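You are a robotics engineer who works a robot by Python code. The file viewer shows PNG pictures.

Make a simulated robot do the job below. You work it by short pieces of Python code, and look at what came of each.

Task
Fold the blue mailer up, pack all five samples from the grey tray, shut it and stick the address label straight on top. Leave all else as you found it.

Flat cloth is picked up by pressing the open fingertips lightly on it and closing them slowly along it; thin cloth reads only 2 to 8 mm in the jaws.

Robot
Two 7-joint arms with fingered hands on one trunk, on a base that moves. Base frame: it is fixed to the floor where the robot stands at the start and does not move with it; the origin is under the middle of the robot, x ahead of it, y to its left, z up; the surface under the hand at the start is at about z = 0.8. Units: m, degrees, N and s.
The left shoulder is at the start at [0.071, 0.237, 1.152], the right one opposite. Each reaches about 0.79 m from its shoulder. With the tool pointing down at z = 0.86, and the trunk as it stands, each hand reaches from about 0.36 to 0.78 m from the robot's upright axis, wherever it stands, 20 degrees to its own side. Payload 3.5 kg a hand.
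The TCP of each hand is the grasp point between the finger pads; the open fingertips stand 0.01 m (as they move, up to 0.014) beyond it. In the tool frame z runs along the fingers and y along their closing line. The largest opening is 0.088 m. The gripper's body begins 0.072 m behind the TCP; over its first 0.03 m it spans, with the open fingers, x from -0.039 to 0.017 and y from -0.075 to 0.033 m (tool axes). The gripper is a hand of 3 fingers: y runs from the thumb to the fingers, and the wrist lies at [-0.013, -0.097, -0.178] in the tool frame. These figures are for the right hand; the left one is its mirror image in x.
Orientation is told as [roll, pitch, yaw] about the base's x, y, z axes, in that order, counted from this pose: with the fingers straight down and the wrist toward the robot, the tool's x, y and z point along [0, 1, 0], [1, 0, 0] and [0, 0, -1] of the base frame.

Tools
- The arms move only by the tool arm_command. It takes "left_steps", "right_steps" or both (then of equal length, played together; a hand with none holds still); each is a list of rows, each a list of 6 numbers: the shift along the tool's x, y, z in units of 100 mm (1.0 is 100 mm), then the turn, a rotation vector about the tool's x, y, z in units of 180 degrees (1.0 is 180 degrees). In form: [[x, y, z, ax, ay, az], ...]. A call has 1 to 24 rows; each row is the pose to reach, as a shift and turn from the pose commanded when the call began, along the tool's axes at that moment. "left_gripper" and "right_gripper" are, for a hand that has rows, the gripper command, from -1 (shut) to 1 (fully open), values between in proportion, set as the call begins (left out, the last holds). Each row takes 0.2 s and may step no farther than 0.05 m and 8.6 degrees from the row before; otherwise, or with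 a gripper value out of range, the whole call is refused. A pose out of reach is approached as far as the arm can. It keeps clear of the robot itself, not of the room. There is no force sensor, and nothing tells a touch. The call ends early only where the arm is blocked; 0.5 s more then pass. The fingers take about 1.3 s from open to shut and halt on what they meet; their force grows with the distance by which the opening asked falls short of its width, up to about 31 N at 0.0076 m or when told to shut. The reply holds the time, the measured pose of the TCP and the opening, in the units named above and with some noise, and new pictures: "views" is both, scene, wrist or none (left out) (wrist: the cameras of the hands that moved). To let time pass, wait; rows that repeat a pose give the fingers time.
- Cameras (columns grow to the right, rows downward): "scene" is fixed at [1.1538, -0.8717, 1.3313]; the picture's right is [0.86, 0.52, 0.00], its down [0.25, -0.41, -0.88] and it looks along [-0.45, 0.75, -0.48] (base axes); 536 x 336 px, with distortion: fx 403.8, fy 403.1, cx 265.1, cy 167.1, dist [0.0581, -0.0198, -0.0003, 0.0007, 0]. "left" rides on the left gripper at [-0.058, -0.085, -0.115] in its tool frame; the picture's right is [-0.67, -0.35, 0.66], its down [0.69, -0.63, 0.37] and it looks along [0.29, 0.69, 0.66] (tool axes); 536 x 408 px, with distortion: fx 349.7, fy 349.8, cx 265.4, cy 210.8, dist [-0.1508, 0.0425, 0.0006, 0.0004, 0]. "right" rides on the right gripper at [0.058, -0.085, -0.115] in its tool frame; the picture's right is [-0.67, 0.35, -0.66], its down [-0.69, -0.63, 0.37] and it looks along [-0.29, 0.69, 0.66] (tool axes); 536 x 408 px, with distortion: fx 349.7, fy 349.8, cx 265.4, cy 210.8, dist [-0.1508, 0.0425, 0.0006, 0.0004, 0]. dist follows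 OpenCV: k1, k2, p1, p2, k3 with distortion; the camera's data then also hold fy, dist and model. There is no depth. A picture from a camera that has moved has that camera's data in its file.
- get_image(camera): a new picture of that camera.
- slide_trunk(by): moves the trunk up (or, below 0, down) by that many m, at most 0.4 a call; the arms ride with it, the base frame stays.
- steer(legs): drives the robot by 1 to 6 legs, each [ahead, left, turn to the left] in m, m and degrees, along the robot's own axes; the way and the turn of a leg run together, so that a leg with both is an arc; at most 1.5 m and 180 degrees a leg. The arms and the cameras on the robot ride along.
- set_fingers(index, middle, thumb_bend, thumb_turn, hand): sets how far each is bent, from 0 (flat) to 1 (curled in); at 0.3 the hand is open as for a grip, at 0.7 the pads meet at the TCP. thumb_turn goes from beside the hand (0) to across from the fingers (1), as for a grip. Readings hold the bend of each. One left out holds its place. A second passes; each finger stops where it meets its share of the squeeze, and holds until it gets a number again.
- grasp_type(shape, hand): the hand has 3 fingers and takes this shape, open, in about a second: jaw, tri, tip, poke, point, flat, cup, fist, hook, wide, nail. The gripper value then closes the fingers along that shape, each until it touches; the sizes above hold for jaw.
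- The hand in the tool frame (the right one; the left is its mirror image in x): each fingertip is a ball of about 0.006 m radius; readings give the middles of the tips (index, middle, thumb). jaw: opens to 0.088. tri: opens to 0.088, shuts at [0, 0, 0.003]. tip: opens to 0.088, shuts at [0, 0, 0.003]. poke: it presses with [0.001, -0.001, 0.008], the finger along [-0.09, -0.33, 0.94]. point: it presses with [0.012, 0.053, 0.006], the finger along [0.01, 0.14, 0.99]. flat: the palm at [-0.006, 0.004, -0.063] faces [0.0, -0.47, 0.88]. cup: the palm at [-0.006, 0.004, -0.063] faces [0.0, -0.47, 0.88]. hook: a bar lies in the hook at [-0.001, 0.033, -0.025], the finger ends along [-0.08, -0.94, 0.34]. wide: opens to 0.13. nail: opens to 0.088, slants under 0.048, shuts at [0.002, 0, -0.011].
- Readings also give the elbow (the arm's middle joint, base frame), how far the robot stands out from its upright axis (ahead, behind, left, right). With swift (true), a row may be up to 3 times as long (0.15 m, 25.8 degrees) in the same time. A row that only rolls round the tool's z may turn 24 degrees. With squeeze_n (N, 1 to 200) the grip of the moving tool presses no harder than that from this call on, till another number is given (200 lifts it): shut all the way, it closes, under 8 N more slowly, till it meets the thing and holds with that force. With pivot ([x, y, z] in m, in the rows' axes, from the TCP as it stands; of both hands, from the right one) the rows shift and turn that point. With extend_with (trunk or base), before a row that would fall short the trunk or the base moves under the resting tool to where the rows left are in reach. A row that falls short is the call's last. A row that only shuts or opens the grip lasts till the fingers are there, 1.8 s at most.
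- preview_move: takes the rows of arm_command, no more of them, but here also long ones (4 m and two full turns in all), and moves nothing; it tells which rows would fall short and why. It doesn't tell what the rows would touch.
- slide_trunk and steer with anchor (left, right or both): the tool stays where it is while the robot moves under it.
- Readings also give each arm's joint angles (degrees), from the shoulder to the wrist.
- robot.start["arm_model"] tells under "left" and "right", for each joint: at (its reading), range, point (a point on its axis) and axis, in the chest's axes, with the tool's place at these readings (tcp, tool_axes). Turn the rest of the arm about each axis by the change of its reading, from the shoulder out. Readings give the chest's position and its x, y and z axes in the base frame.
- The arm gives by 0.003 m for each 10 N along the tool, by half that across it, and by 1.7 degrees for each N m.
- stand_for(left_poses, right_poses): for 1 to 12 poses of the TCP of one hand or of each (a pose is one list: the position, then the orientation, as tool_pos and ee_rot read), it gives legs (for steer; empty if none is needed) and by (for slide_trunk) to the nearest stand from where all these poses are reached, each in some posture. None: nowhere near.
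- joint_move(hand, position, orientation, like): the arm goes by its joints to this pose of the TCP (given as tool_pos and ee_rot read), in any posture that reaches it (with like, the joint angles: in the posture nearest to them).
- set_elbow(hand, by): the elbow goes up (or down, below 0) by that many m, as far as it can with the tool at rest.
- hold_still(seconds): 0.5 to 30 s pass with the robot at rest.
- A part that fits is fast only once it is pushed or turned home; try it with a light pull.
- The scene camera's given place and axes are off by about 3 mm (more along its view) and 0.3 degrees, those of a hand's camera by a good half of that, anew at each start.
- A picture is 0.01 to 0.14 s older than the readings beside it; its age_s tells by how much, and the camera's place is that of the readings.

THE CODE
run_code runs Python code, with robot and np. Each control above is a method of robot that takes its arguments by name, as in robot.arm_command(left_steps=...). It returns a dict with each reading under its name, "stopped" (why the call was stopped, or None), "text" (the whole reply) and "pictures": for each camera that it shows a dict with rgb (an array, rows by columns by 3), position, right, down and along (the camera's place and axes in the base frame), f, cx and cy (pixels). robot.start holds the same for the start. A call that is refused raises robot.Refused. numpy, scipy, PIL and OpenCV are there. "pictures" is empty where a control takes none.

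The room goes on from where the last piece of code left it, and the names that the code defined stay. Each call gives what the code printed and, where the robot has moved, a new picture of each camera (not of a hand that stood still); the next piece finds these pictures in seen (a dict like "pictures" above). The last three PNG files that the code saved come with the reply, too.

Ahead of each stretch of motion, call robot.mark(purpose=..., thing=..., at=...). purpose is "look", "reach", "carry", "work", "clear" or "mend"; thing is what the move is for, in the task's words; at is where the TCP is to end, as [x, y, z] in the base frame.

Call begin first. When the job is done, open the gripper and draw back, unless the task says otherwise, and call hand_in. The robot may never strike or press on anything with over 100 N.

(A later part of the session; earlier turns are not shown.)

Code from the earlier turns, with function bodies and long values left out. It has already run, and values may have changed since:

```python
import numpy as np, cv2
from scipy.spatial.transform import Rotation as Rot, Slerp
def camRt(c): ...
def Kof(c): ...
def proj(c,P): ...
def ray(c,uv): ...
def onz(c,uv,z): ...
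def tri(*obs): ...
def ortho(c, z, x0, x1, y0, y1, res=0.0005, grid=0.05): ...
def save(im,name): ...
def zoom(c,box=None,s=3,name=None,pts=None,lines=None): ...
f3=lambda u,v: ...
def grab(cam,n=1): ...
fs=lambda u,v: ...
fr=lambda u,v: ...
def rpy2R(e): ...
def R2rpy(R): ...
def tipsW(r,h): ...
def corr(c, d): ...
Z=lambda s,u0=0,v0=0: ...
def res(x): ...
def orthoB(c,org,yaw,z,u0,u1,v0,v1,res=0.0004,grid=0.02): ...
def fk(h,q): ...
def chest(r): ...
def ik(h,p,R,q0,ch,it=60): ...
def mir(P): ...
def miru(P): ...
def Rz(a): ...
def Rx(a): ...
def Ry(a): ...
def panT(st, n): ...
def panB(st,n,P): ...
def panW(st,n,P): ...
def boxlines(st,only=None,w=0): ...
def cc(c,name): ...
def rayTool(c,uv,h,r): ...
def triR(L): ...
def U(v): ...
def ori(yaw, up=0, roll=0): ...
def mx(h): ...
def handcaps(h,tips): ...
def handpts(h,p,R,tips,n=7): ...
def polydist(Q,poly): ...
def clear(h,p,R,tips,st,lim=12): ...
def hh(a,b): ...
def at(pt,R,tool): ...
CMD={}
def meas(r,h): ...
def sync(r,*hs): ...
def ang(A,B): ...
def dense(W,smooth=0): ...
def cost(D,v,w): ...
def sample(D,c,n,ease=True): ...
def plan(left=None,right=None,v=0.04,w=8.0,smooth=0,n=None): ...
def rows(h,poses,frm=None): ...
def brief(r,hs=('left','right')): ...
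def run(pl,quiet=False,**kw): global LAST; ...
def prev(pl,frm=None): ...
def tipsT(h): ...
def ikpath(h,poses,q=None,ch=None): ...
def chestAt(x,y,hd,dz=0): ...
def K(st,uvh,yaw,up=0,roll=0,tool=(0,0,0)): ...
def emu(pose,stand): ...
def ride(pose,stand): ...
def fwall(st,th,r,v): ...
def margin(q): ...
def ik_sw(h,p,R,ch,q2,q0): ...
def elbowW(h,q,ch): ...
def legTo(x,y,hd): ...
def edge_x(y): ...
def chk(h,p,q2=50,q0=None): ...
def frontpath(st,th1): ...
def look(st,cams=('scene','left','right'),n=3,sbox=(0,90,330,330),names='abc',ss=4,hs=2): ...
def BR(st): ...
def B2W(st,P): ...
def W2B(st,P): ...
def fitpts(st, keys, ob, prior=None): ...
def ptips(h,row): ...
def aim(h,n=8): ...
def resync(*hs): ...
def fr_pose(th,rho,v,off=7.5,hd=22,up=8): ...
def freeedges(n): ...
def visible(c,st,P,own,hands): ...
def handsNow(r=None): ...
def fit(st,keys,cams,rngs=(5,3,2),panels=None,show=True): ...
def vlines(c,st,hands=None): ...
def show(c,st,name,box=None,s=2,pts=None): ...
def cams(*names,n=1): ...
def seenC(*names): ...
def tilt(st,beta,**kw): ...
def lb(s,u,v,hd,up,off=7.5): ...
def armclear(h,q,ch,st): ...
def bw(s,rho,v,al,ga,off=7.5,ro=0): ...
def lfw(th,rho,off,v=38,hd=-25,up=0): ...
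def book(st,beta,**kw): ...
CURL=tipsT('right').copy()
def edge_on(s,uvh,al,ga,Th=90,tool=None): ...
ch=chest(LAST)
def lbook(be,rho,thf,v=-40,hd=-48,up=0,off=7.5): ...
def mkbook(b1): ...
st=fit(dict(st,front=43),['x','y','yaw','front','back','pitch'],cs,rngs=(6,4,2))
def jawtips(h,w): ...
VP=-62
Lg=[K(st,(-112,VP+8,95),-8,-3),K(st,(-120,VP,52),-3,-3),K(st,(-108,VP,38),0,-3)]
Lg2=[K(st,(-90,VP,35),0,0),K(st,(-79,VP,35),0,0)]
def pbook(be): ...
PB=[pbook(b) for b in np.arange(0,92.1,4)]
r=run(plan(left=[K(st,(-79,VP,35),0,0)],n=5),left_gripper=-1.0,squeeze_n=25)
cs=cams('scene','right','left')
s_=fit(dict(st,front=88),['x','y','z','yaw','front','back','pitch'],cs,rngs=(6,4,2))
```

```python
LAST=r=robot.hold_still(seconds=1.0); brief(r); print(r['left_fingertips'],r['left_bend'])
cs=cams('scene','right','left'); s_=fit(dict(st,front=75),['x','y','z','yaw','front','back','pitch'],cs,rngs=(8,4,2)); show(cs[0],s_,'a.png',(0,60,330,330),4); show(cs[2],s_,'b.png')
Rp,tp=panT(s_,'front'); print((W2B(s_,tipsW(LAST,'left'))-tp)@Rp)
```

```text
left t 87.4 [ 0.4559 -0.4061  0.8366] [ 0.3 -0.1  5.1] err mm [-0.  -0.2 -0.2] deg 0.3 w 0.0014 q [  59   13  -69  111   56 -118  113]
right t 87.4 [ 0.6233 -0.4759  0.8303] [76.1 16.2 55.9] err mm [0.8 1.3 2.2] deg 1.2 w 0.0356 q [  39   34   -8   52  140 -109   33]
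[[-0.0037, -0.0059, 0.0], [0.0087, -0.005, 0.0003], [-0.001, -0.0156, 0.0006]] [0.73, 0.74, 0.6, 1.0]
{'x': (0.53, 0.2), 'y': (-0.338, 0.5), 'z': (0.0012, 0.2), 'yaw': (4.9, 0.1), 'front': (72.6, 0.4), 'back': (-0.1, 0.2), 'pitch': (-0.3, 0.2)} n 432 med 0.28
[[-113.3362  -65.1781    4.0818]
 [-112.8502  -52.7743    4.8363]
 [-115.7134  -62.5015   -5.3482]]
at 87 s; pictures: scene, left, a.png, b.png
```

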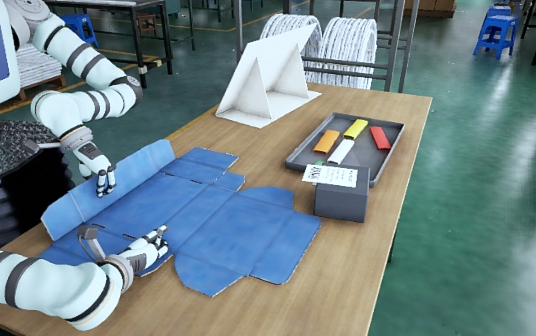

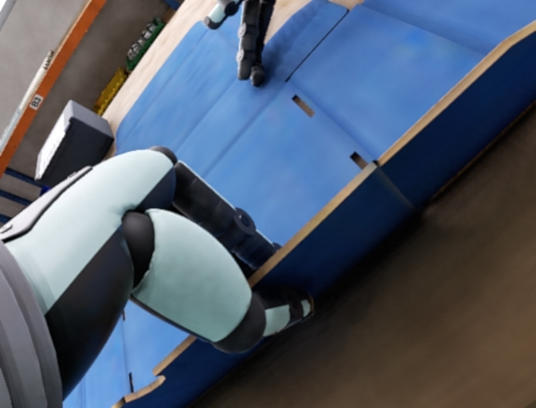

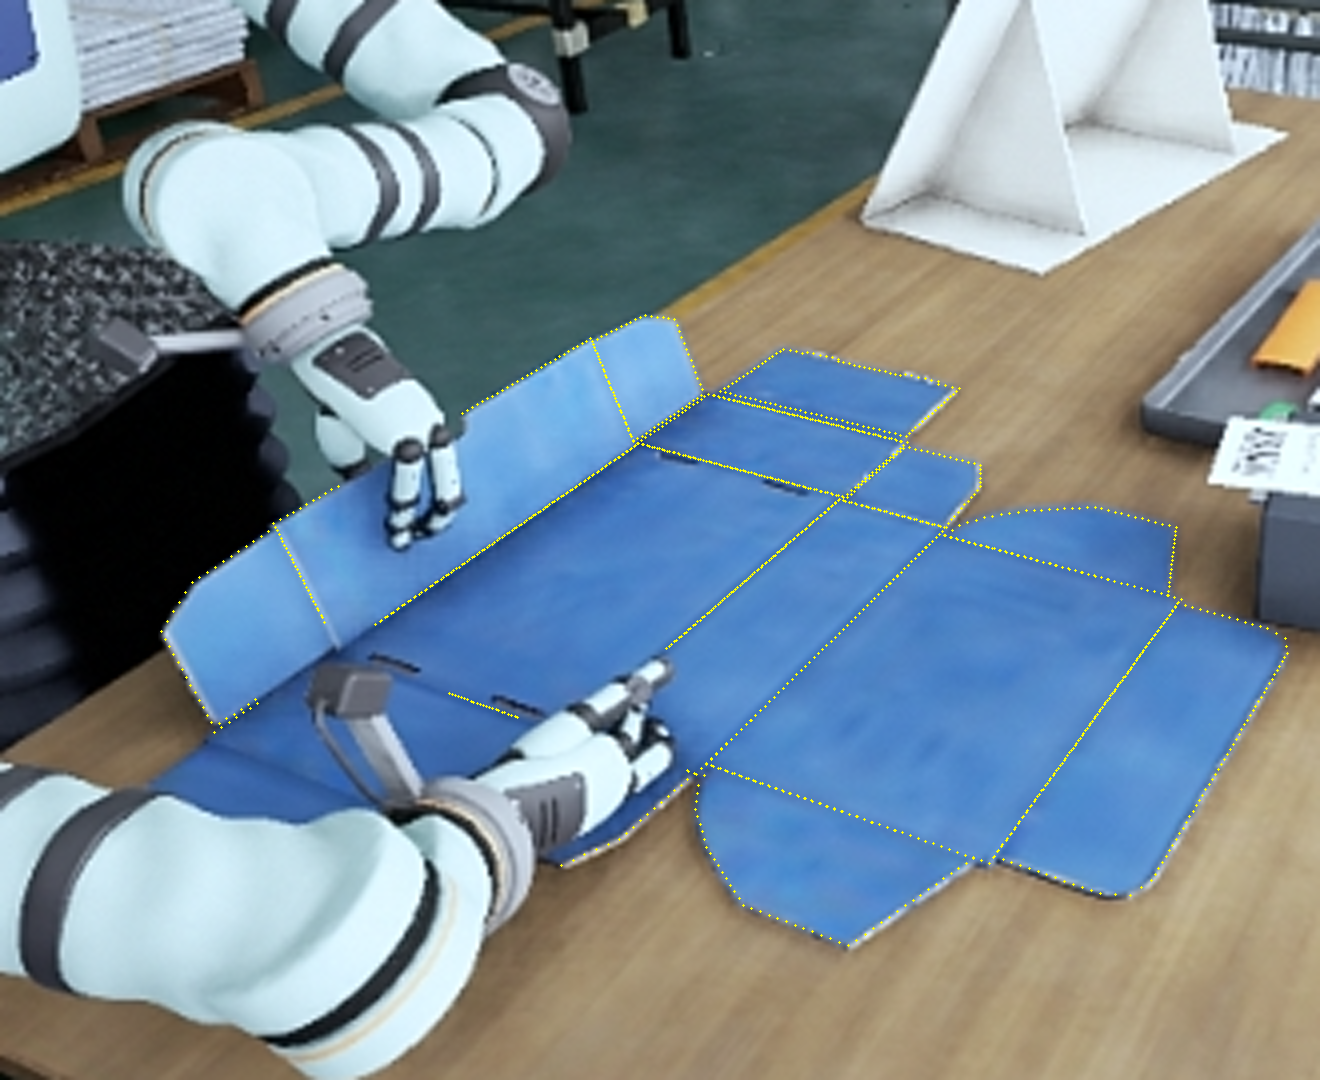

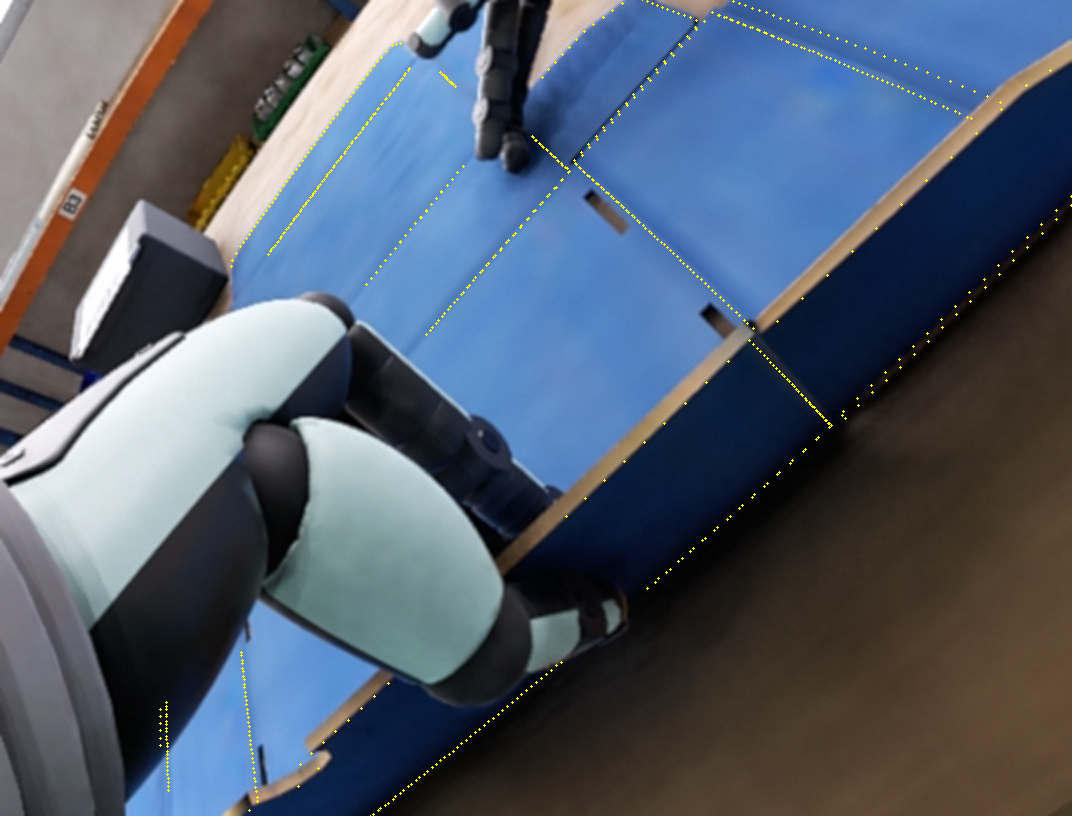

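```python
PP=np.array([0,-0.0105,0.0003]); print(W2B(st,CMD['left'][0]+CMD['left'][1]@PP))
def pbook(be):
    s=book(st,be,front=np.interp(be,[0,30,60,92],[73,60,46,36])); return at(panW(s,'front',(-79-36.5,VP,0)),ori(st['yaw'],np.interp(be,[0,92],[0,-12])),PP),s
print(W2B(st,pbook(0)[0][0]+pbook(0)[0][1]@PP))
PB=[pbook(b) for b in np.arange(4,36.1,4)]
robot.mark(purpose='work',thing='crease the back wall of the blue mailer',at=[float(x) for x in pbook(92)[0][0]])
r=run(plan(left=[p for p,s in PB],v=0.016)); brief(r,['right']); print(r['left_fingertips'],W2B(st,tipsW(r,'right')))
cs=cams('scene','right','left'); s_=fit(PB[-1][1],['x','y','z','yaw','pitch','roll','front','back','lid'],cs,rngs=(8,5,3,2)); show(cs[0],s_,'a.png',(0,30,330,330),4)
Rp,tp=panT(s_,'front'); print((W2B(s_,tipsW(LAST,'left'))-tp)@Rp)
```

```text
[-89.5 -62.   34.7]
[-89.6716 -62.      34.9051]
  > left joints allow a turn about the tool's z of: [160.0, -50.0]
left t 89.6 [ 0.4968 -0.4032  0.9304] [0.1 5.1 5. ] err mm [-1.6 -1.  -0.2] deg 0.4 w 0.0006 q [  73   12  -58  105   80 -126  114]
  > left joints allow a turn about the tool's z of: [160.0, -50.0]
right t 89.6 [ 0.6237 -0.4762  0.8305] [76.  16.4 55.8] err mm [1.2 1.  2.4] deg 1.0 w 0.0356 q [  39   34   -8   52  140 -108   33]
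[[-0.0037, -0.0059, 0.0], [0.009, -0.0059, 0.0003], [-0.0002, -0.016, 0.0]] [[ 111.426  -106.852    18.9951]
 [ 110.1031 -110.0326    6.3641]
 [ 140.5069 -120.9699   56.3485]]
{'x': (0.5444, 0.3), 'y': (-0.3371, 0.3), 'z': (0.0484, 0.2), 'yaw': (4.9, 0.1), 'pitch': (34.2, 0.2), 'roll': (-0.1, 0.1), 'front': (57.5, 0.6), 'back': (32.3, 0.6), 'lid': (2.3, 0.6)} n 460 med 0.32
[[-115.3142  -65.5745    5.2493]
 [-115.0627  -52.8735    5.2231]
 [-115.9183  -62.0836   -4.8358]]
at 90 s; pictures: scene, left, a.png
```

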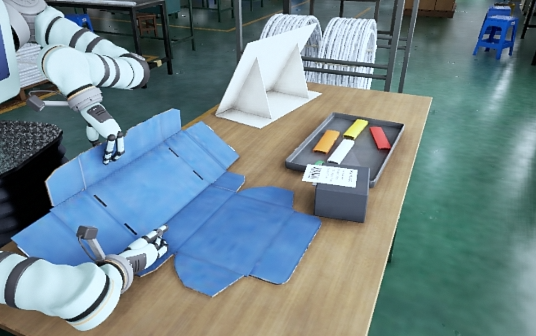

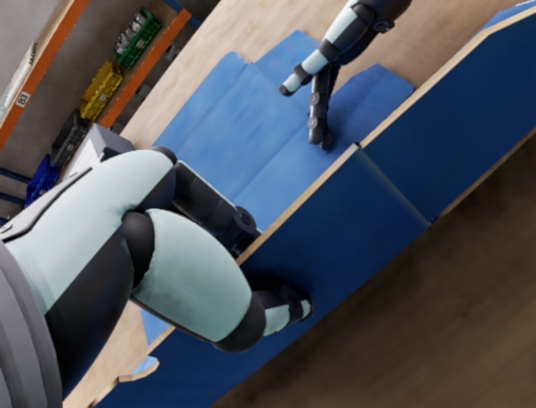

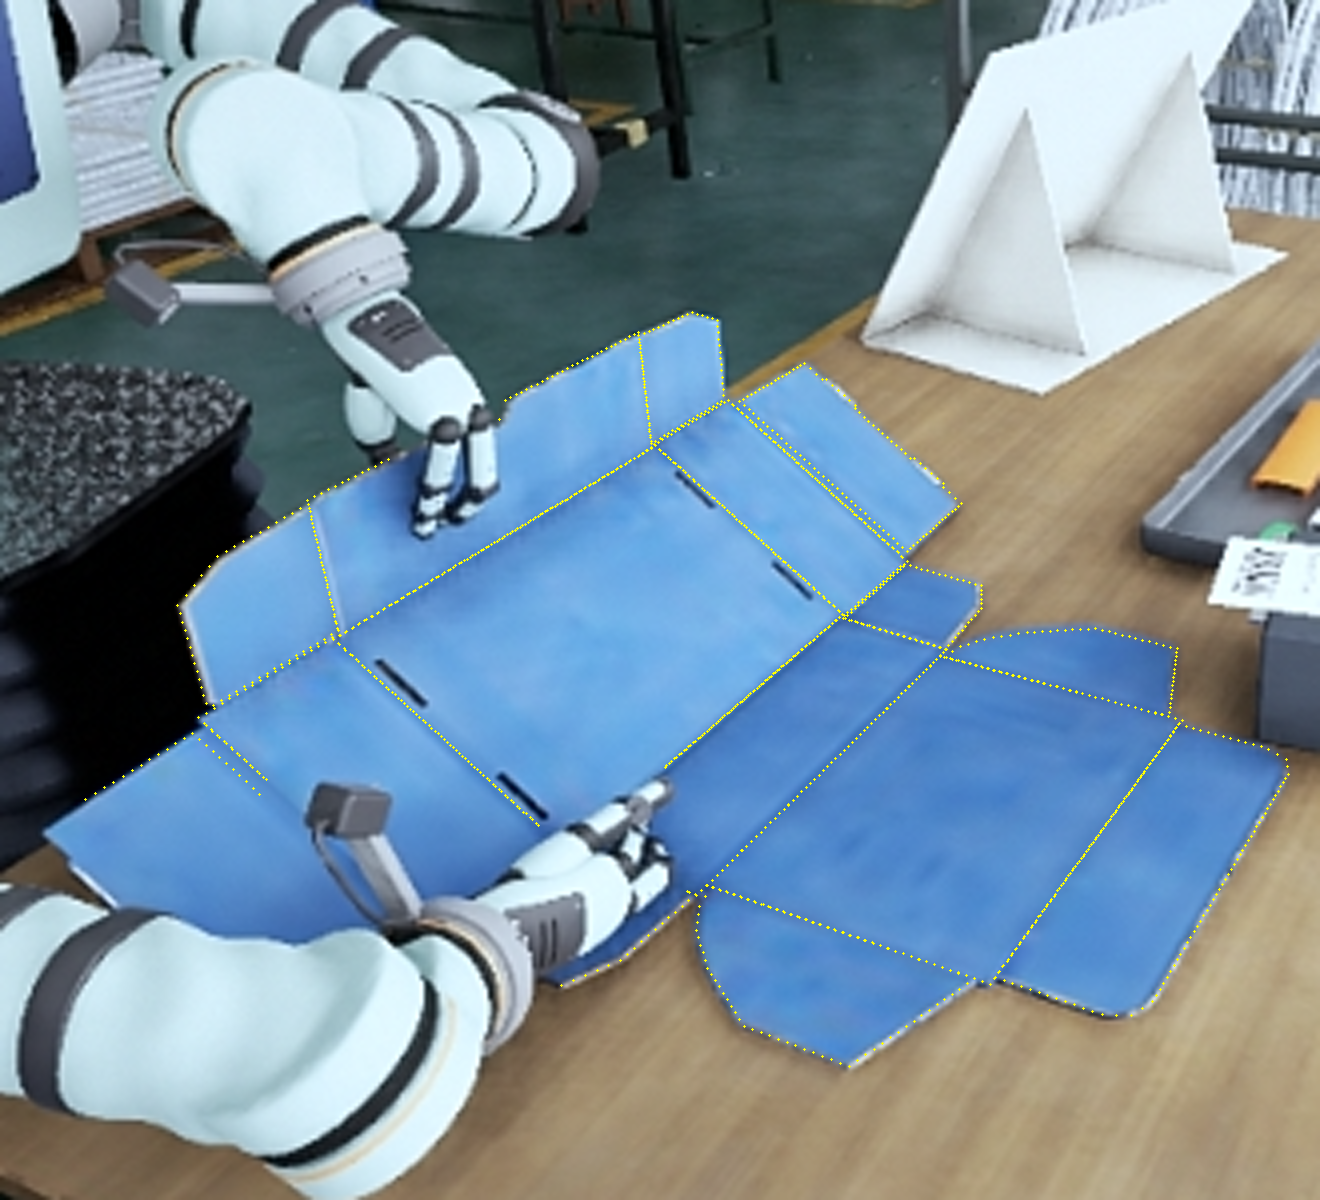

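```python
PB=[pbook(b) for b in np.arange(40,76.1,4)]
r=run(plan(left=[p for p,s in PB],v=0.018)); brief(r,['right']); print(r['left_fingertips'],W2B(st,tipsW(r,'right')))
cs=cams('scene','right','left'); s_=fit(PB[-1][1],['x','y','z','yaw','pitch','roll','front','back','lid','outR'],cs,rngs=(8,5,3,2)); show(cs[0],s_,'a.png',(0,10,330,330),4); show(cs[2],s_,'b.png')
Rp,tp=panT(s_,'front'); print((W2B(s_,tipsW(LAST,'left'))-tp)@Rp)
```

```text
> left joints allow a turn about the tool's z of: [80.0, -50.0]
left t 91.8 [ 0.6009 -0.3937  0.9872] [ 0.1 10.8  5. ] err mm [-1.2 -0.6  1.1] deg 0.9 w 0.0007 q [  86    5  -48   71   82 -115   89]
  > left joints allow a turn about the tool's z of: [80.0, -50.0]
right t 91.8 [ 0.6231 -0.4756  0.8302] [76.1 16.4 55.8] err mm [0.6 1.6 2.1] deg 1.0 w 0.0356 q [  39   34   -8   52  140 -108   33]
[[-0.0037, -0.0059, 0.0], [0.009, -0.0059, 0.0003], [-0.0002, -0.016, 0.0]] [[ 110.8878 -106.2061   18.6991]
 [ 110.6459 -110.7485    5.868 ]
 [ 140.0102 -120.3778   55.9998]]
{'x': (0.5892, 0.2), 'y': (-0.3329, 0.5), 'z': (0.0757, 0.3), 'yaw': (5.1, 0.3), 'pitch': (75.4, 0.2), 'roll': (0.3, 0.3), 'front': (37.6, 0.6), 'back': (77.0, 0.6), 'lid': (-1.5, 0.8), 'outR': (0.7, 0.8)} n 425 med 0.41
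[[-118.7242  -65.1765    5.5554]
 [-118.4224  -52.4766    5.5796]
 [-116.5753  -61.7087   -4.3247]]
at 92 s; pictures: scene, left, a.png, b.png
```

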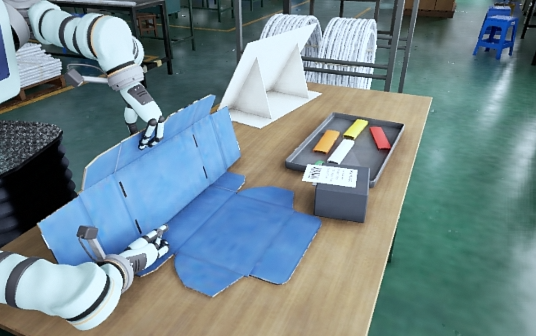

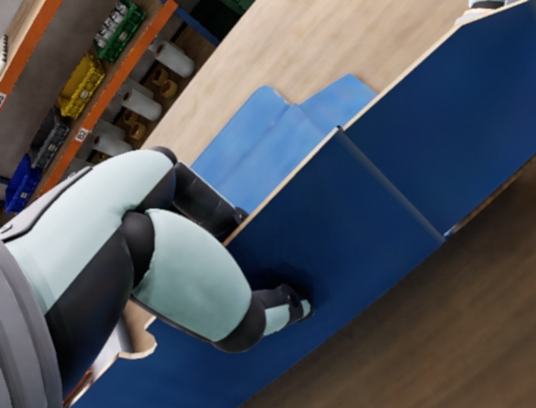

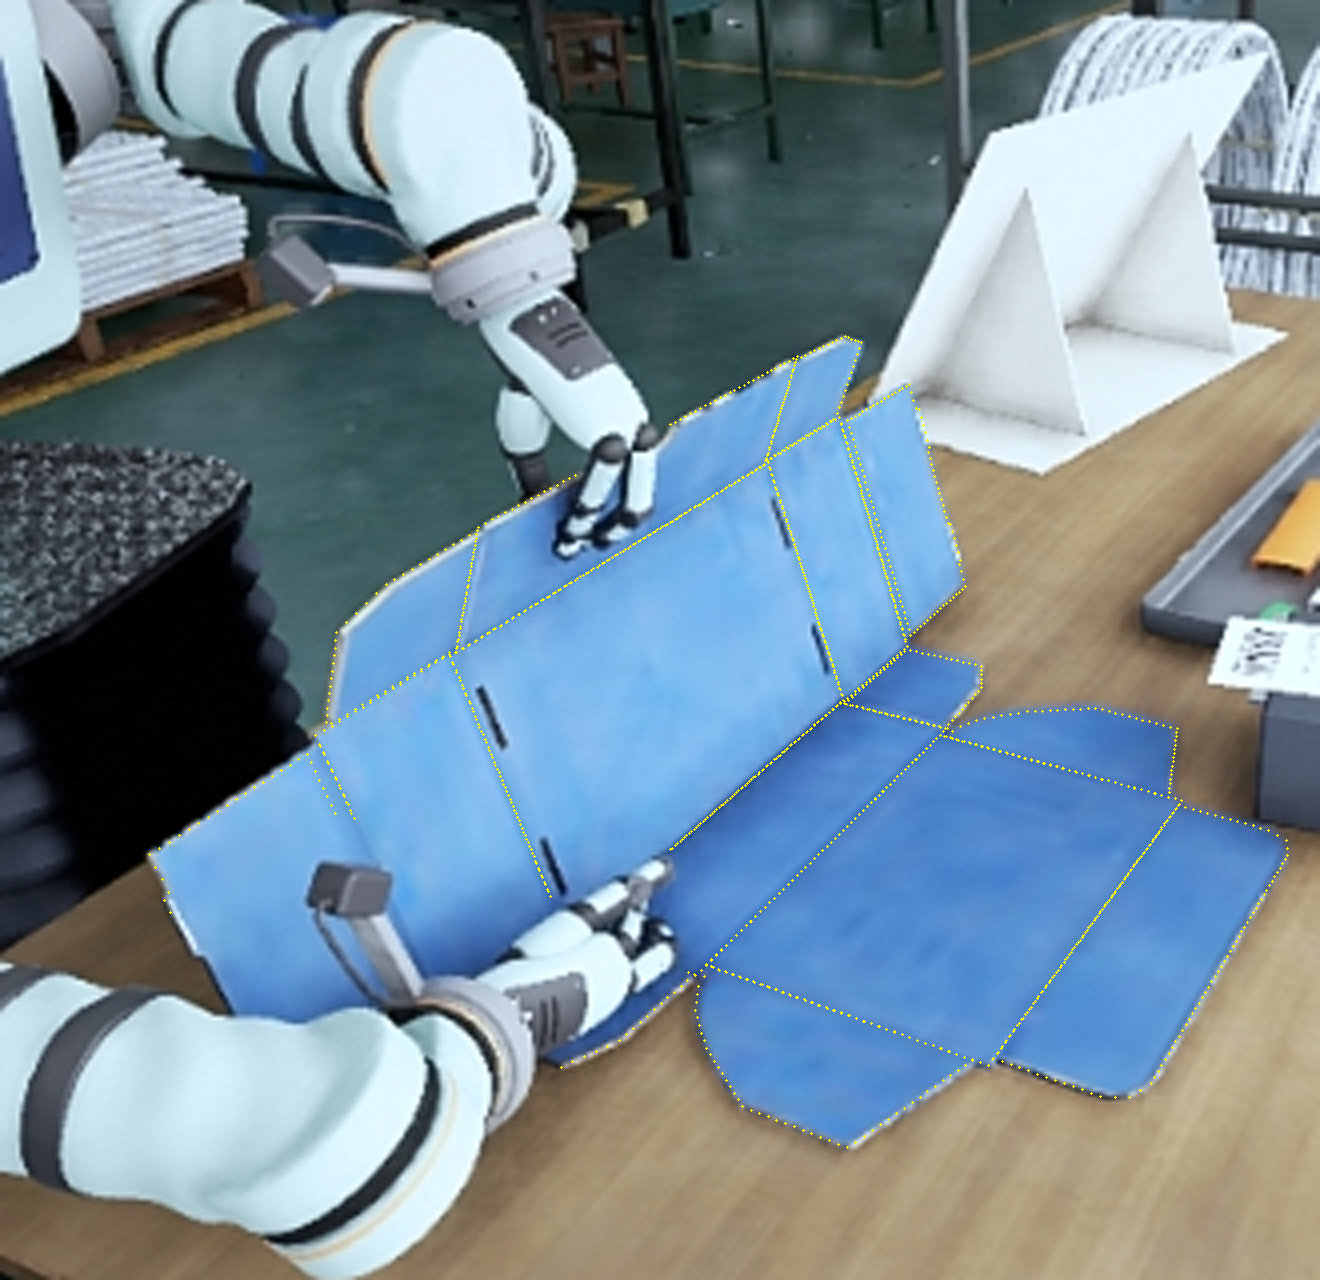

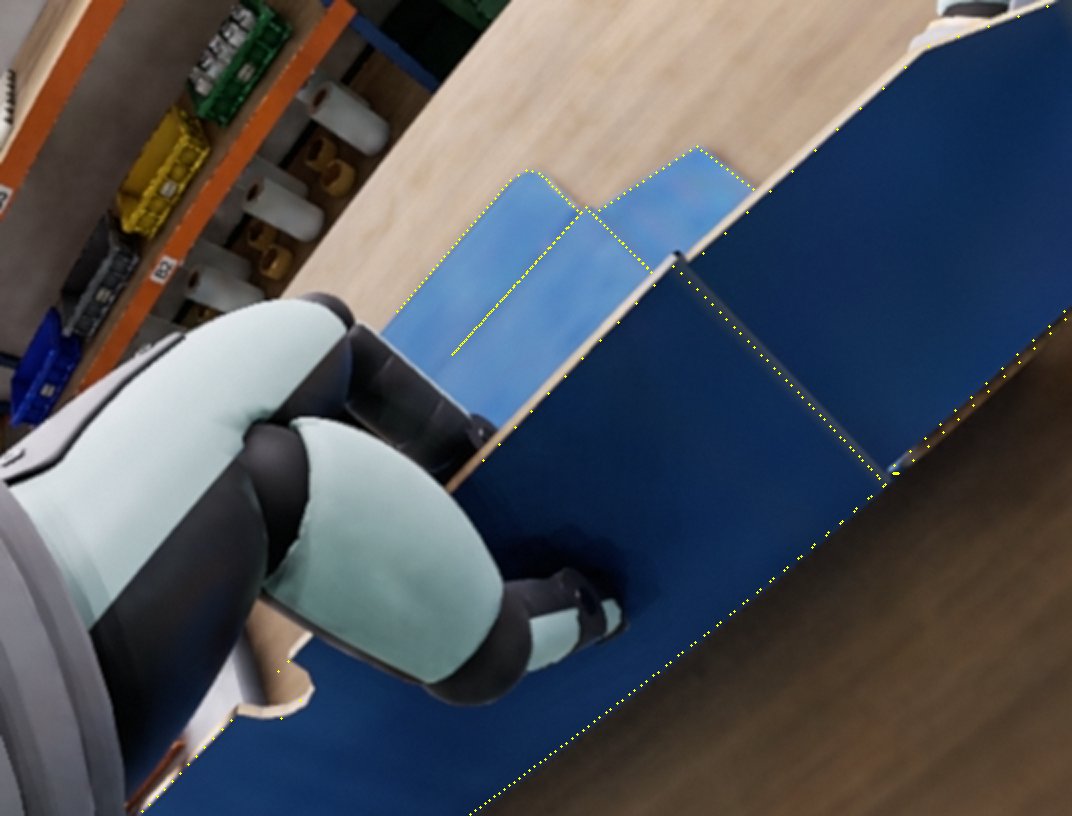

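```python
r=run(plan(left=[pbook(b)[0] for b in (80,85,90,94)],v=0.016))
c1=cams('scene'); s_=fit(pbook(94)[1],['x','y','z','yaw','pitch','front','back','outR'],c1,rngs=(6,3,2))
r=run(plan(left=[pbook(b)[0] for b in np.arange(90,47,-6)],v=0.024)); brief(r,['right'])
cs=cams('scene','right','left'); s_=fit(pbook(48)[1],['x','y','z','yaw','pitch','roll','front','back','lid'],cs,rngs=(8,5,3,2)); show(cs[0],s_,'a.png',(0,10,330,330),3)
```

```text
> left joints allow a turn about the tool's z of: [40.0, -20.0]
left t 93.3 [ 0.6574 -0.3873  0.9872] [ 0.  12.9  5.1] err mm [-0.5  0.9  1.7] deg 0.9 w 0.001 q [ 97  -3 -48  40  80 -99  69]
{'x': (0.618, 1.3), 'y': (-0.3323, 1.5), 'z': (0.0808, 1.3), 'yaw': (5.1, 0.1), 'pitch': (95.6, 0.4), 'front': (24.9, 0.8), 'back': (96.1, 0.4), 'outR': (-0.6, 0.7)} n 240 med 0.31
  > left joints allow a turn about the tool's z of: [140.0, -60.0]
left t 95.2 [ 0.5236 -0.4005  0.9569] [0.  6.5 5.1] err mm [-0.9 -0.6  2.5] deg 0.3 w 0.0003 q [  80   13  -57   98   84 -121  110]
  > left joints allow a turn about the tool's z of: [140.0, -60.0]
right t 95.2 [ 0.6232 -0.4755  0.8305] [76.  16.3 55.9] err mm [0.7 1.7 2.4] deg 1.1 w 0.0356 q [  39   34   -8   52  140 -108   33]
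{'x': (0.5559, 0.2), 'y': (-0.3362, 0.4), 'z': (0.0602, 0.3), 'yaw': (4.9, 0.1), 'pitch': (48.0, 0.2), 'roll': (-0.1, 0.1), 'front': (46.8, 0.6), 'back': (48.2, 0.7), 'lid': (0.1, 0.7)} n 425 med 0.35
at 95 s; pictures: scene, left, a.png
```

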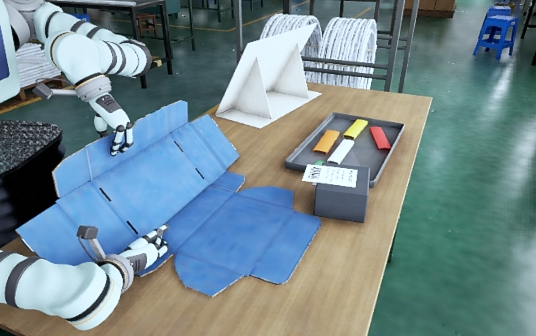

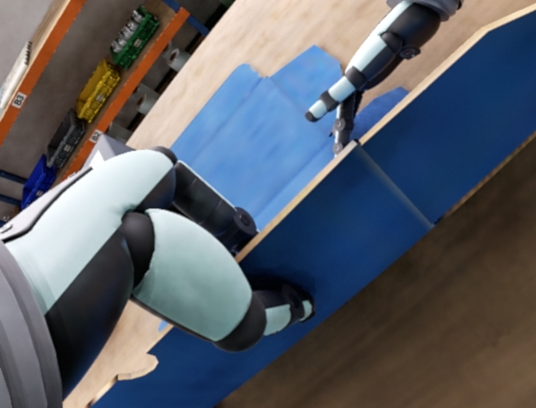

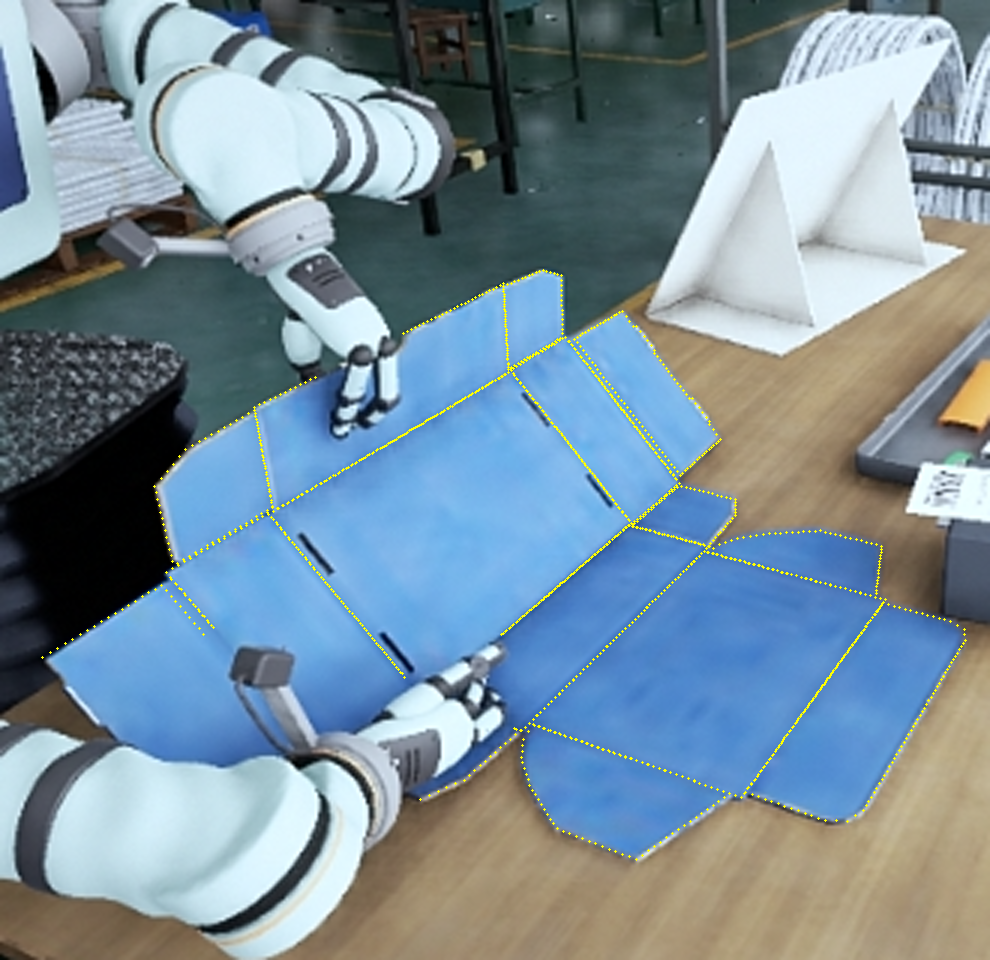

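```python
SB=edge_on(st,(135,-222,34),-4,20)
print(prev(plan(right=[edge_on(st,(112,-116,22),5,22),SB],v=0.03)))
robot.mark(purpose='clear',thing='back wall of the blue mailer',at=[float(x) for x in SB[0]])
r=run(plan(right=[edge_on(st,(112,-116,24),5,22),SB],v=0.03,smooth=4)); print(r['right_elbow'])
robot.mark(purpose='work',thing='set the base of the blue mailer down',at=[float(x) for x in pbook(0)[0][0]])
r=run(plan(left=[pbook(b)[0] for b in np.arange(42,-0.1,-6)],v=0.02))
cs=cams('scene','right','left')
for a0 in(10,25,40): s_=fit(dict(st,front=73,back=a0),['x','y','z','yaw','pitch','front','back','lid'],cs,rngs=(10,6,3,2))
show(cs[0],s_,'a.png',(0,10,330,330),4)
```

```text
every row is in reach
right fingertips at the last pose, as now bent (base frame): [[0.684, -0.544, 0.85], [0.683, -0.549, 0.837], [0.712, -0.562, 0.888]]
  > right joints allow a turn about the tool's z of: [100.0, -30.0]
right t 96.8 [ 0.6527 -0.583   0.8572] [75.2 13.1 47.3] err mm [ 0.5 -0.   0.5] deg 0.7 w 0.0356 q [  32   44   -1   53  148 -112   32]
[0.434, -0.7864, 0.9623]
  > left joints allow a turn about the tool's z of: [310.0, -30.0]
left t 98.8 [ 0.4548 -0.4044  0.8369] [0.2 0.5 4.9] err mm [-0.9  1.5 -0.1] deg 0.6 w 0.0004 q [  65   16  -74  111   60 -115  118]
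{'x': (0.5211, 0.3), 'y': (-0.3353, 0.6), 'z': (0.0002, 0.3), 'yaw': (7.2, 0.1), 'pitch': (-0.3, 0.2), 'front': (76.2, 0.5), 'back': (19.7, 0.7), 'lid': (-23.5, 0.7)} n 398 med 0.44
{'x': (0.5212, 0.3), 'y': (-0.3362, 0.6), 'z': (0.0004, 0.3), 'yaw': (7.1, 0.1), 'pitch': (-0.4, 0.2), 'front': (76.4, 0.5), 'back': (18.0, 0.7), 'lid': (9.1, 0.6)} n 437 med 0.5
{'x': (0.5211, 0.3), 'y': (-0.3354, 0.6), 'z': (0.0002, 0.3), 'yaw': (7.2, 0.1), 'pitch': (-0.3, 0.2), 'front': (76.3, 0.5), 'back': (18.9, 0.7), 'lid': (31.5, 0.9)} n 401 med 0.47
at 99 s; pictures: scene, right, left, a.png
```

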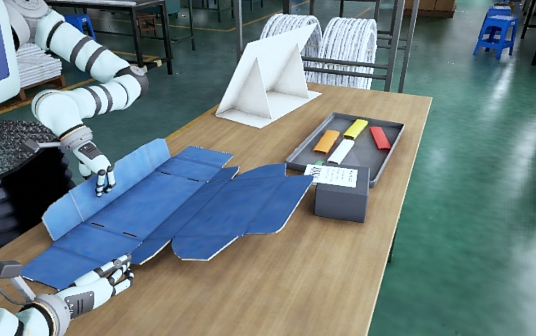

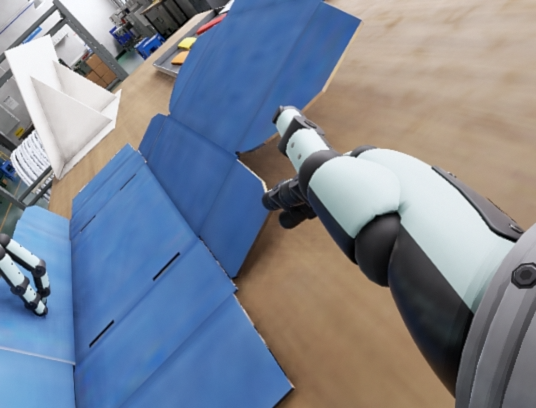

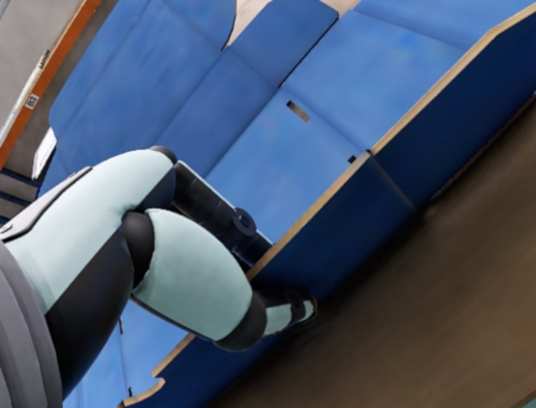

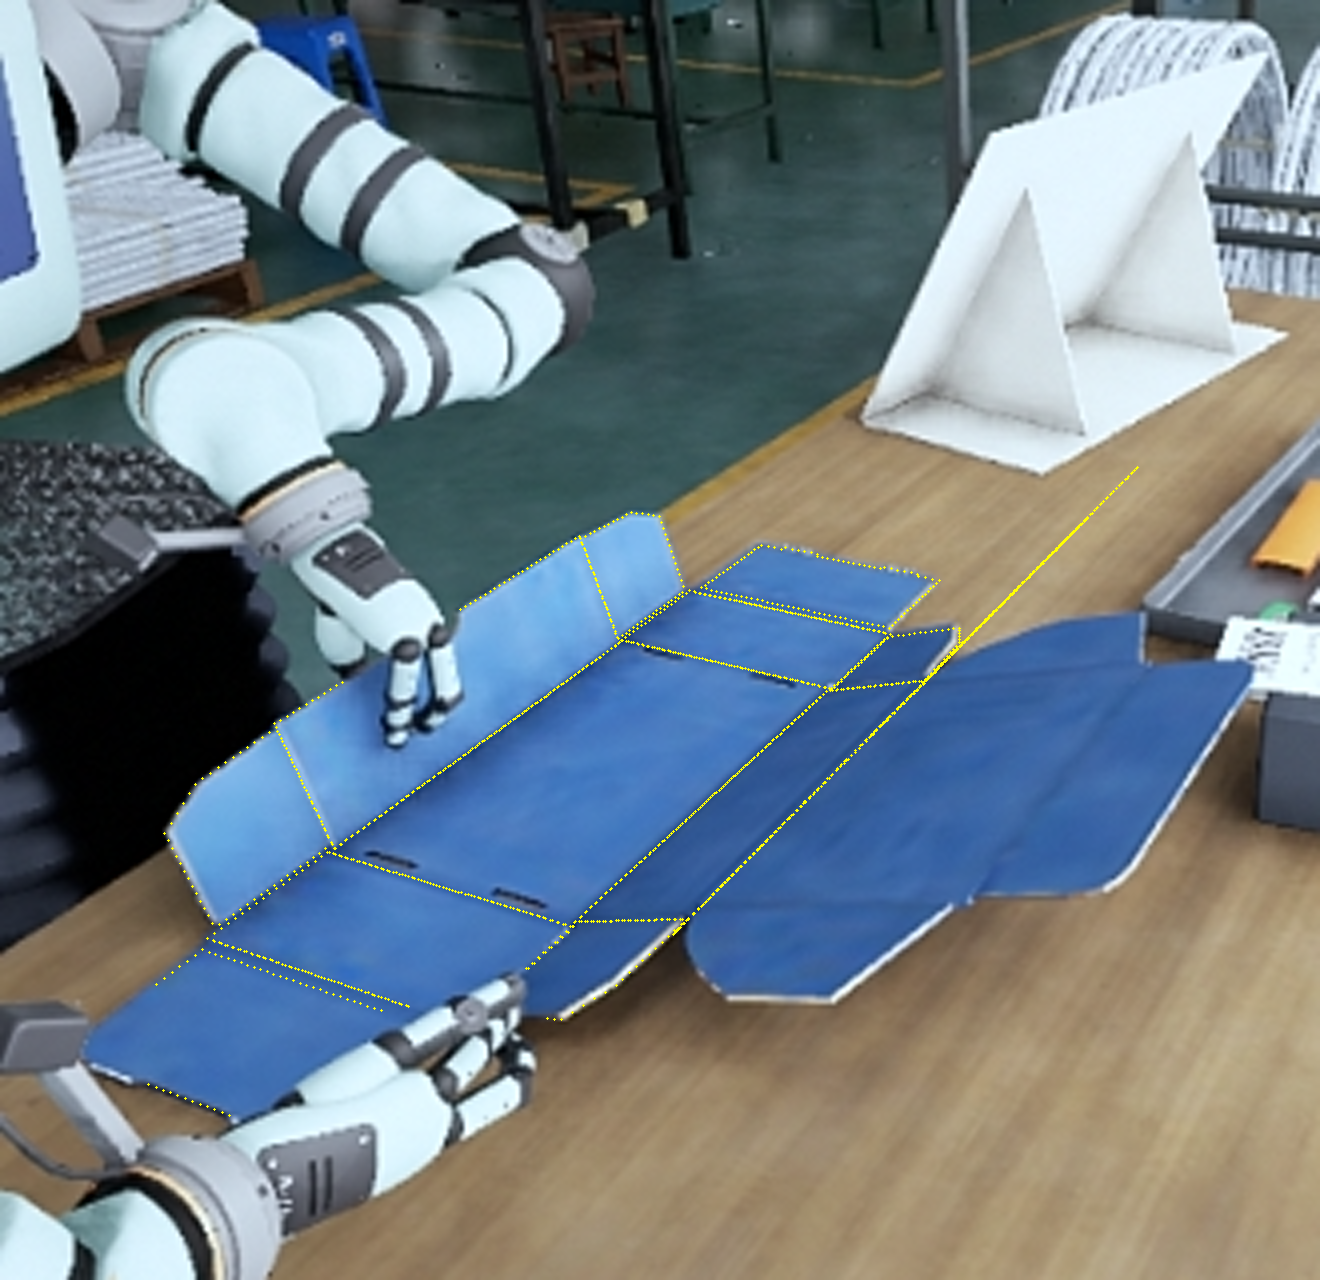

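```python
s_=fit(dict(s_,back=19,lid=-3,z=0,pitch=0),['x','y','yaw','front','back','lid','tuck'],cs,rngs=(6,3,2)); show(cs[0],s_,'a.png',(0,100,330,330),3)
st=s_
FL0=np.array([[0.0102,0.080,-0.0208],[-0.009,0.0879,-0.0157],[0.0343,0.0468,-0.0385]])
def touch(h,R,tips,s,pan,pt,tool,pans):
    # slide the hand along the panel's normal till it just touches from outside
    Rp,tp=panT(s,pan); n=BR(s)@Rp[:,2]; p,_=at(panW(s,pan,(*pt,-90)),R,tool)
    for i in range(30):
        c=clear(h,p,R,tips,s,500); d,k=min((c[k][0],k) for k in pans)
        if d<0.15: break
        p=p+n*d/1000
    return (p,R),(k,c[k][1])
def rback(th,lid=0):
    s=dict(st,back=th,lid=lid,front=min(47,max(5,47-(th-165)*3.5)))
    I=lambda ys:np.interp(th,[19,45,75,105,135,172],ys)
    R=ori(st['yaw']+I([76,86,94,96,94,90]),I([22,26,26,20,12,0]),0)
    p,w=touch('right',R,FL0,s,'back',(79+I([105,108,108,104,95,80]),I([-178,-140,-112,-105,-105,-105])),FL0[2],['back','lid','dustR','eBR'])
    return p,s,w
ch=chest(LAST); q=LAST['right_joint angles']
LHo=lb(st,-15,-25,-25,10)
for th in(19,30,45,60,75,90,105,118,135,150,165,172):
    p,s,w=rback(th); q,e=ik('right',*p,q,ch,100)
    print(th,w,W2B(st,p[0]+p[1]@FL0[1]).round(),{k:v for k,v in clear('right',*p,FL0,s,8).items()},np.round(q).astype(int),round(e,3),armclear('right',q,ch,s),clear('left',*LHo,jawtips('left',.003),s,15).get('lid') if th<125 else '')
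```

```text
{'x': (0.5209, 0.3), 'y': (-0.3356, 0.5), 'yaw': (7.1, 0.1), 'front': (76.0, 0.3), 'back': (19.8, 0.4), 'lid': (-0.4, 0.7), 'tuck': (-2.1, 0.8)} n 507 med 0.51
19 ('dustR', 'i1') [ 238. -143.   10.] {'dustR': (0.0, 'i1'), 'table': (5.3, 'm3')} [ 48  38 -15  34 128 -79 -71] 0.0 {} None
30 ('dustR', 'i1') [ 229. -123.   36.] {'dustR': (0.0, 'i1')} [ 48  37 -14  37 129 -83 -67] 0.0 {} None
45 ('dustR', 't2') [208. -96.  68.] {'dustR': (-0.0, 't2')} [ 48  37 -13  44 130 -88 -62] 0.0 {} None
60 ('dustR', 't2') [183. -79.  87.] {'lid': (7.0, 't2'), 'dustR': (-0.0, 't2')} [ 46  38 -13  53 130 -90 -56] 0.0 {} None
75 ('lid', 't2') [155. -62. 100.] {'lid': (0.0, 't2'), 'dustR': (0.3, 't2')} [ 44  38 -13  61 130 -91 -52] 0.0 {} None
90 ('lid', 't2') [126. -58. 101.] {'lid': (0.0, 't2'), 'dustR': (1.9, 't2')} [ 40  41 -15  72 127 -89 -46] 0.0 {} None
105 ('lid', 't2') [ 98. -54.  95.] {'lid': (0.0, 't2'), 'dustR': (3.5, 't2')} [ 37  43 -17  81 124 -86 -42] 0.0 {} None
118 ('lid', 't2') [ 78. -55.  82.] {'lid': (0.0, 't2'), 'dustR': (3.6, 't2')} [ 33  45 -19  88 120 -83 -38] 0.0 {} None
135 ('lid', 't2') [ 58. -57.  59.] {'lid': (0.0, 't2'), 'dustR': (3.8, 't2')} [ 30  47 -21  94 114 -79 -34] 0.0 {} 
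150 ('lid', 't2') [ 48. -60.  34.] {'back': (0.5, 'i3'), 'lid': (-0.0, 't2'), 'dustR': (3.9, 't2')} [ 29  49 -24  98 108 -78 -29] 0.0 {} 
165 ('back', 'i3') [ 46. -62.  17.] {'back': (0.0, 'i3')} [ 30  49 -27  99 103 -78 -24] 0.0 {} 
172 ('back', 'm3') [ 46. -64.  12.] {'base': (4.7, 'm3'), 'back': (0.0, 'm3'), 'table': (7.7, 'm3')} [ 31  50 -28 100 101 -78 -21] 0.0 {}
at 99 s; pictures: a.png
```

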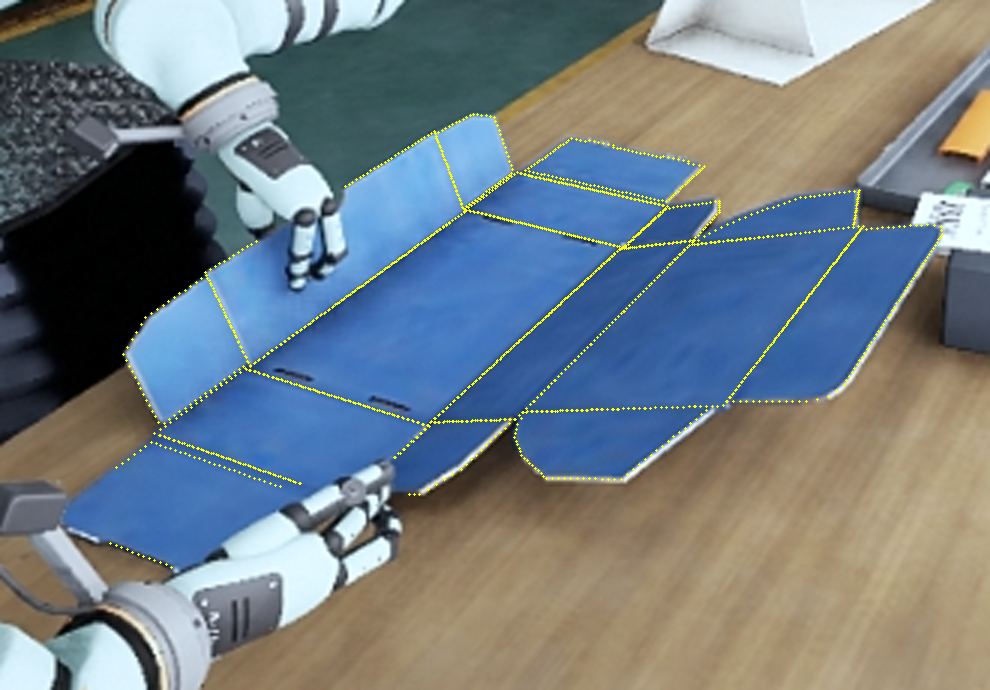

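```python
resync()
print([clear('right',*CMD['right'],CURL*(1-t)+FL0*t,st) for t in(0,.5,1)])
P19=rback(20)[0]; Rdir=P19[1]
Rin=[at(B2W(st,(195,-235,40)),Slerp([0,1],Rot.from_matrix([CMD['right'][1],Rdir]))(0.6).as_matrix(),FL0[1]),at(B2W(st,(222,-205,12)),Rdir,FL0[1]),at(B2W(st,(234,-158,10)),Rdir,FL0[1])]
for p in dense([CMD['right']]+Rin,6)[::14]: print(clear('right',*p,FL0,st),(p[0]+p[1]@[-.0127,-.097,-.178]).round(2))
print(prev(plan(right=Rin+[P19])))
LHo=lb(st,-15,-25,-25,8,off=13)
Lm=[(CMD['left'][0]+[-0.006,0,0.062],CMD['left'][1]),lb(st,-45,-40,-12,4,off=85),lb(st,-17,-26,-23,8,off=40),LHo]
for p in dense([CMD['left']]+Lm,6)[::10]: print(clear('left',*p,jawtips('left',.03),dict(st,front=60)))
print(prev(plan(left=Lm)))
```

```text
left aim shift mm [-0.9  0.2 -0.2] 0.54
right aim shift mm [0.6 0.2 0.3] 0.28
[{}, {}, {}]
{} [ 0.72 -0.77  0.91]
{} [ 0.73 -0.77  0.91]
{} [ 0.73 -0.77  0.92]
{} [ 0.73 -0.77  0.92]
{} [ 0.73 -0.77  0.92]
{} [ 0.73 -0.77  0.92]
{} [ 0.73 -0.77  0.93]
{} [ 0.73 -0.77  0.93]
{} [ 0.73 -0.77  0.92]
{} [ 0.74 -0.76  0.92]
{} [ 0.74 -0.76  0.91]
{} [ 0.74 -0.75  0.9 ]
{'table': (9.4, 'm3')} [ 0.74 -0.74  0.9 ]
{'table': (6.6, 'm3')} [ 0.75 -0.72  0.89]
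every row is in reach
right fingertips at the last pose, as now bent (base frame): [[0.758, -0.473, 0.784], [0.773, -0.475, 0.783], [0.727, -0.488, 0.82]]
{'front': (-6.8, 't2')}
{'front': (1.1, 't2')}
{'front': (9.5, 't2')}
{}
{}
{}
{}
{}
{}
{'base': (5.6, 't2'), 'table': (8.6, 't2')}
every row is in reach
left fingertips at the last pose, as now bent (base frame): [[0.499, -0.364, 0.817], [0.503, -0.352, 0.819], [0.491, -0.358, 0.813]]
at 99 s; pictures: scene
```

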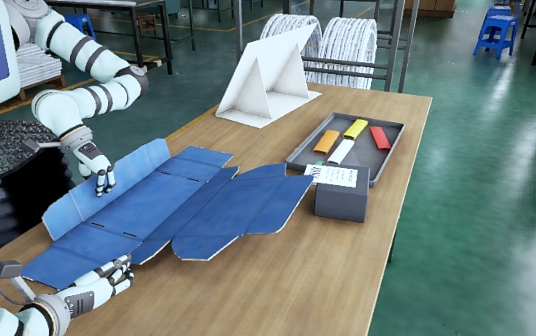

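```python
robot.mark(purpose='reach',thing='lid and back wall of the blue mailer',at=[float(x) for x in P19[0]])
LAST=robot.grasp_type(shape='flat',hand='right'); print(LAST['right_fingertips'])
r=run(plan(right=Rin[:2],v=0.025,smooth=6)); print(r['right_fingertips'],W2B(st,tipsW(r,'right')))
cs=cams('scene','right'); show(cs[0],st,'a.png',(0,100,330,336),3); show(cs[1],st,'b.png')
```

```text
[[0.0092, 0.0792, -0.0177], [-0.0093, 0.089, -0.0158], [0.0345, 0.0478, -0.0393]]
  > right joints allow a turn about the tool's z of: [210.0, -10.0]
right t 102.5 [ 0.7496 -0.5853  0.7646] [ -0.3 -22.   83.7] err mm [ 0.4  0.1 -1.5] deg 0.3 w 0.0002 q [ 42  34  15  39 110 -97 -64]
[[0.0103, 0.0809, -0.0209], [-0.0086, 0.0894, -0.017], [0.0339, 0.0468, -0.0387]] [[ 201.344  -208.4131   12.4335]
 [ 221.9091 -203.7622   12.0935]
 [ 169.4099 -240.0951   16.0485]]
at 103 s; pictures: scene, right, a.png, b.png
```

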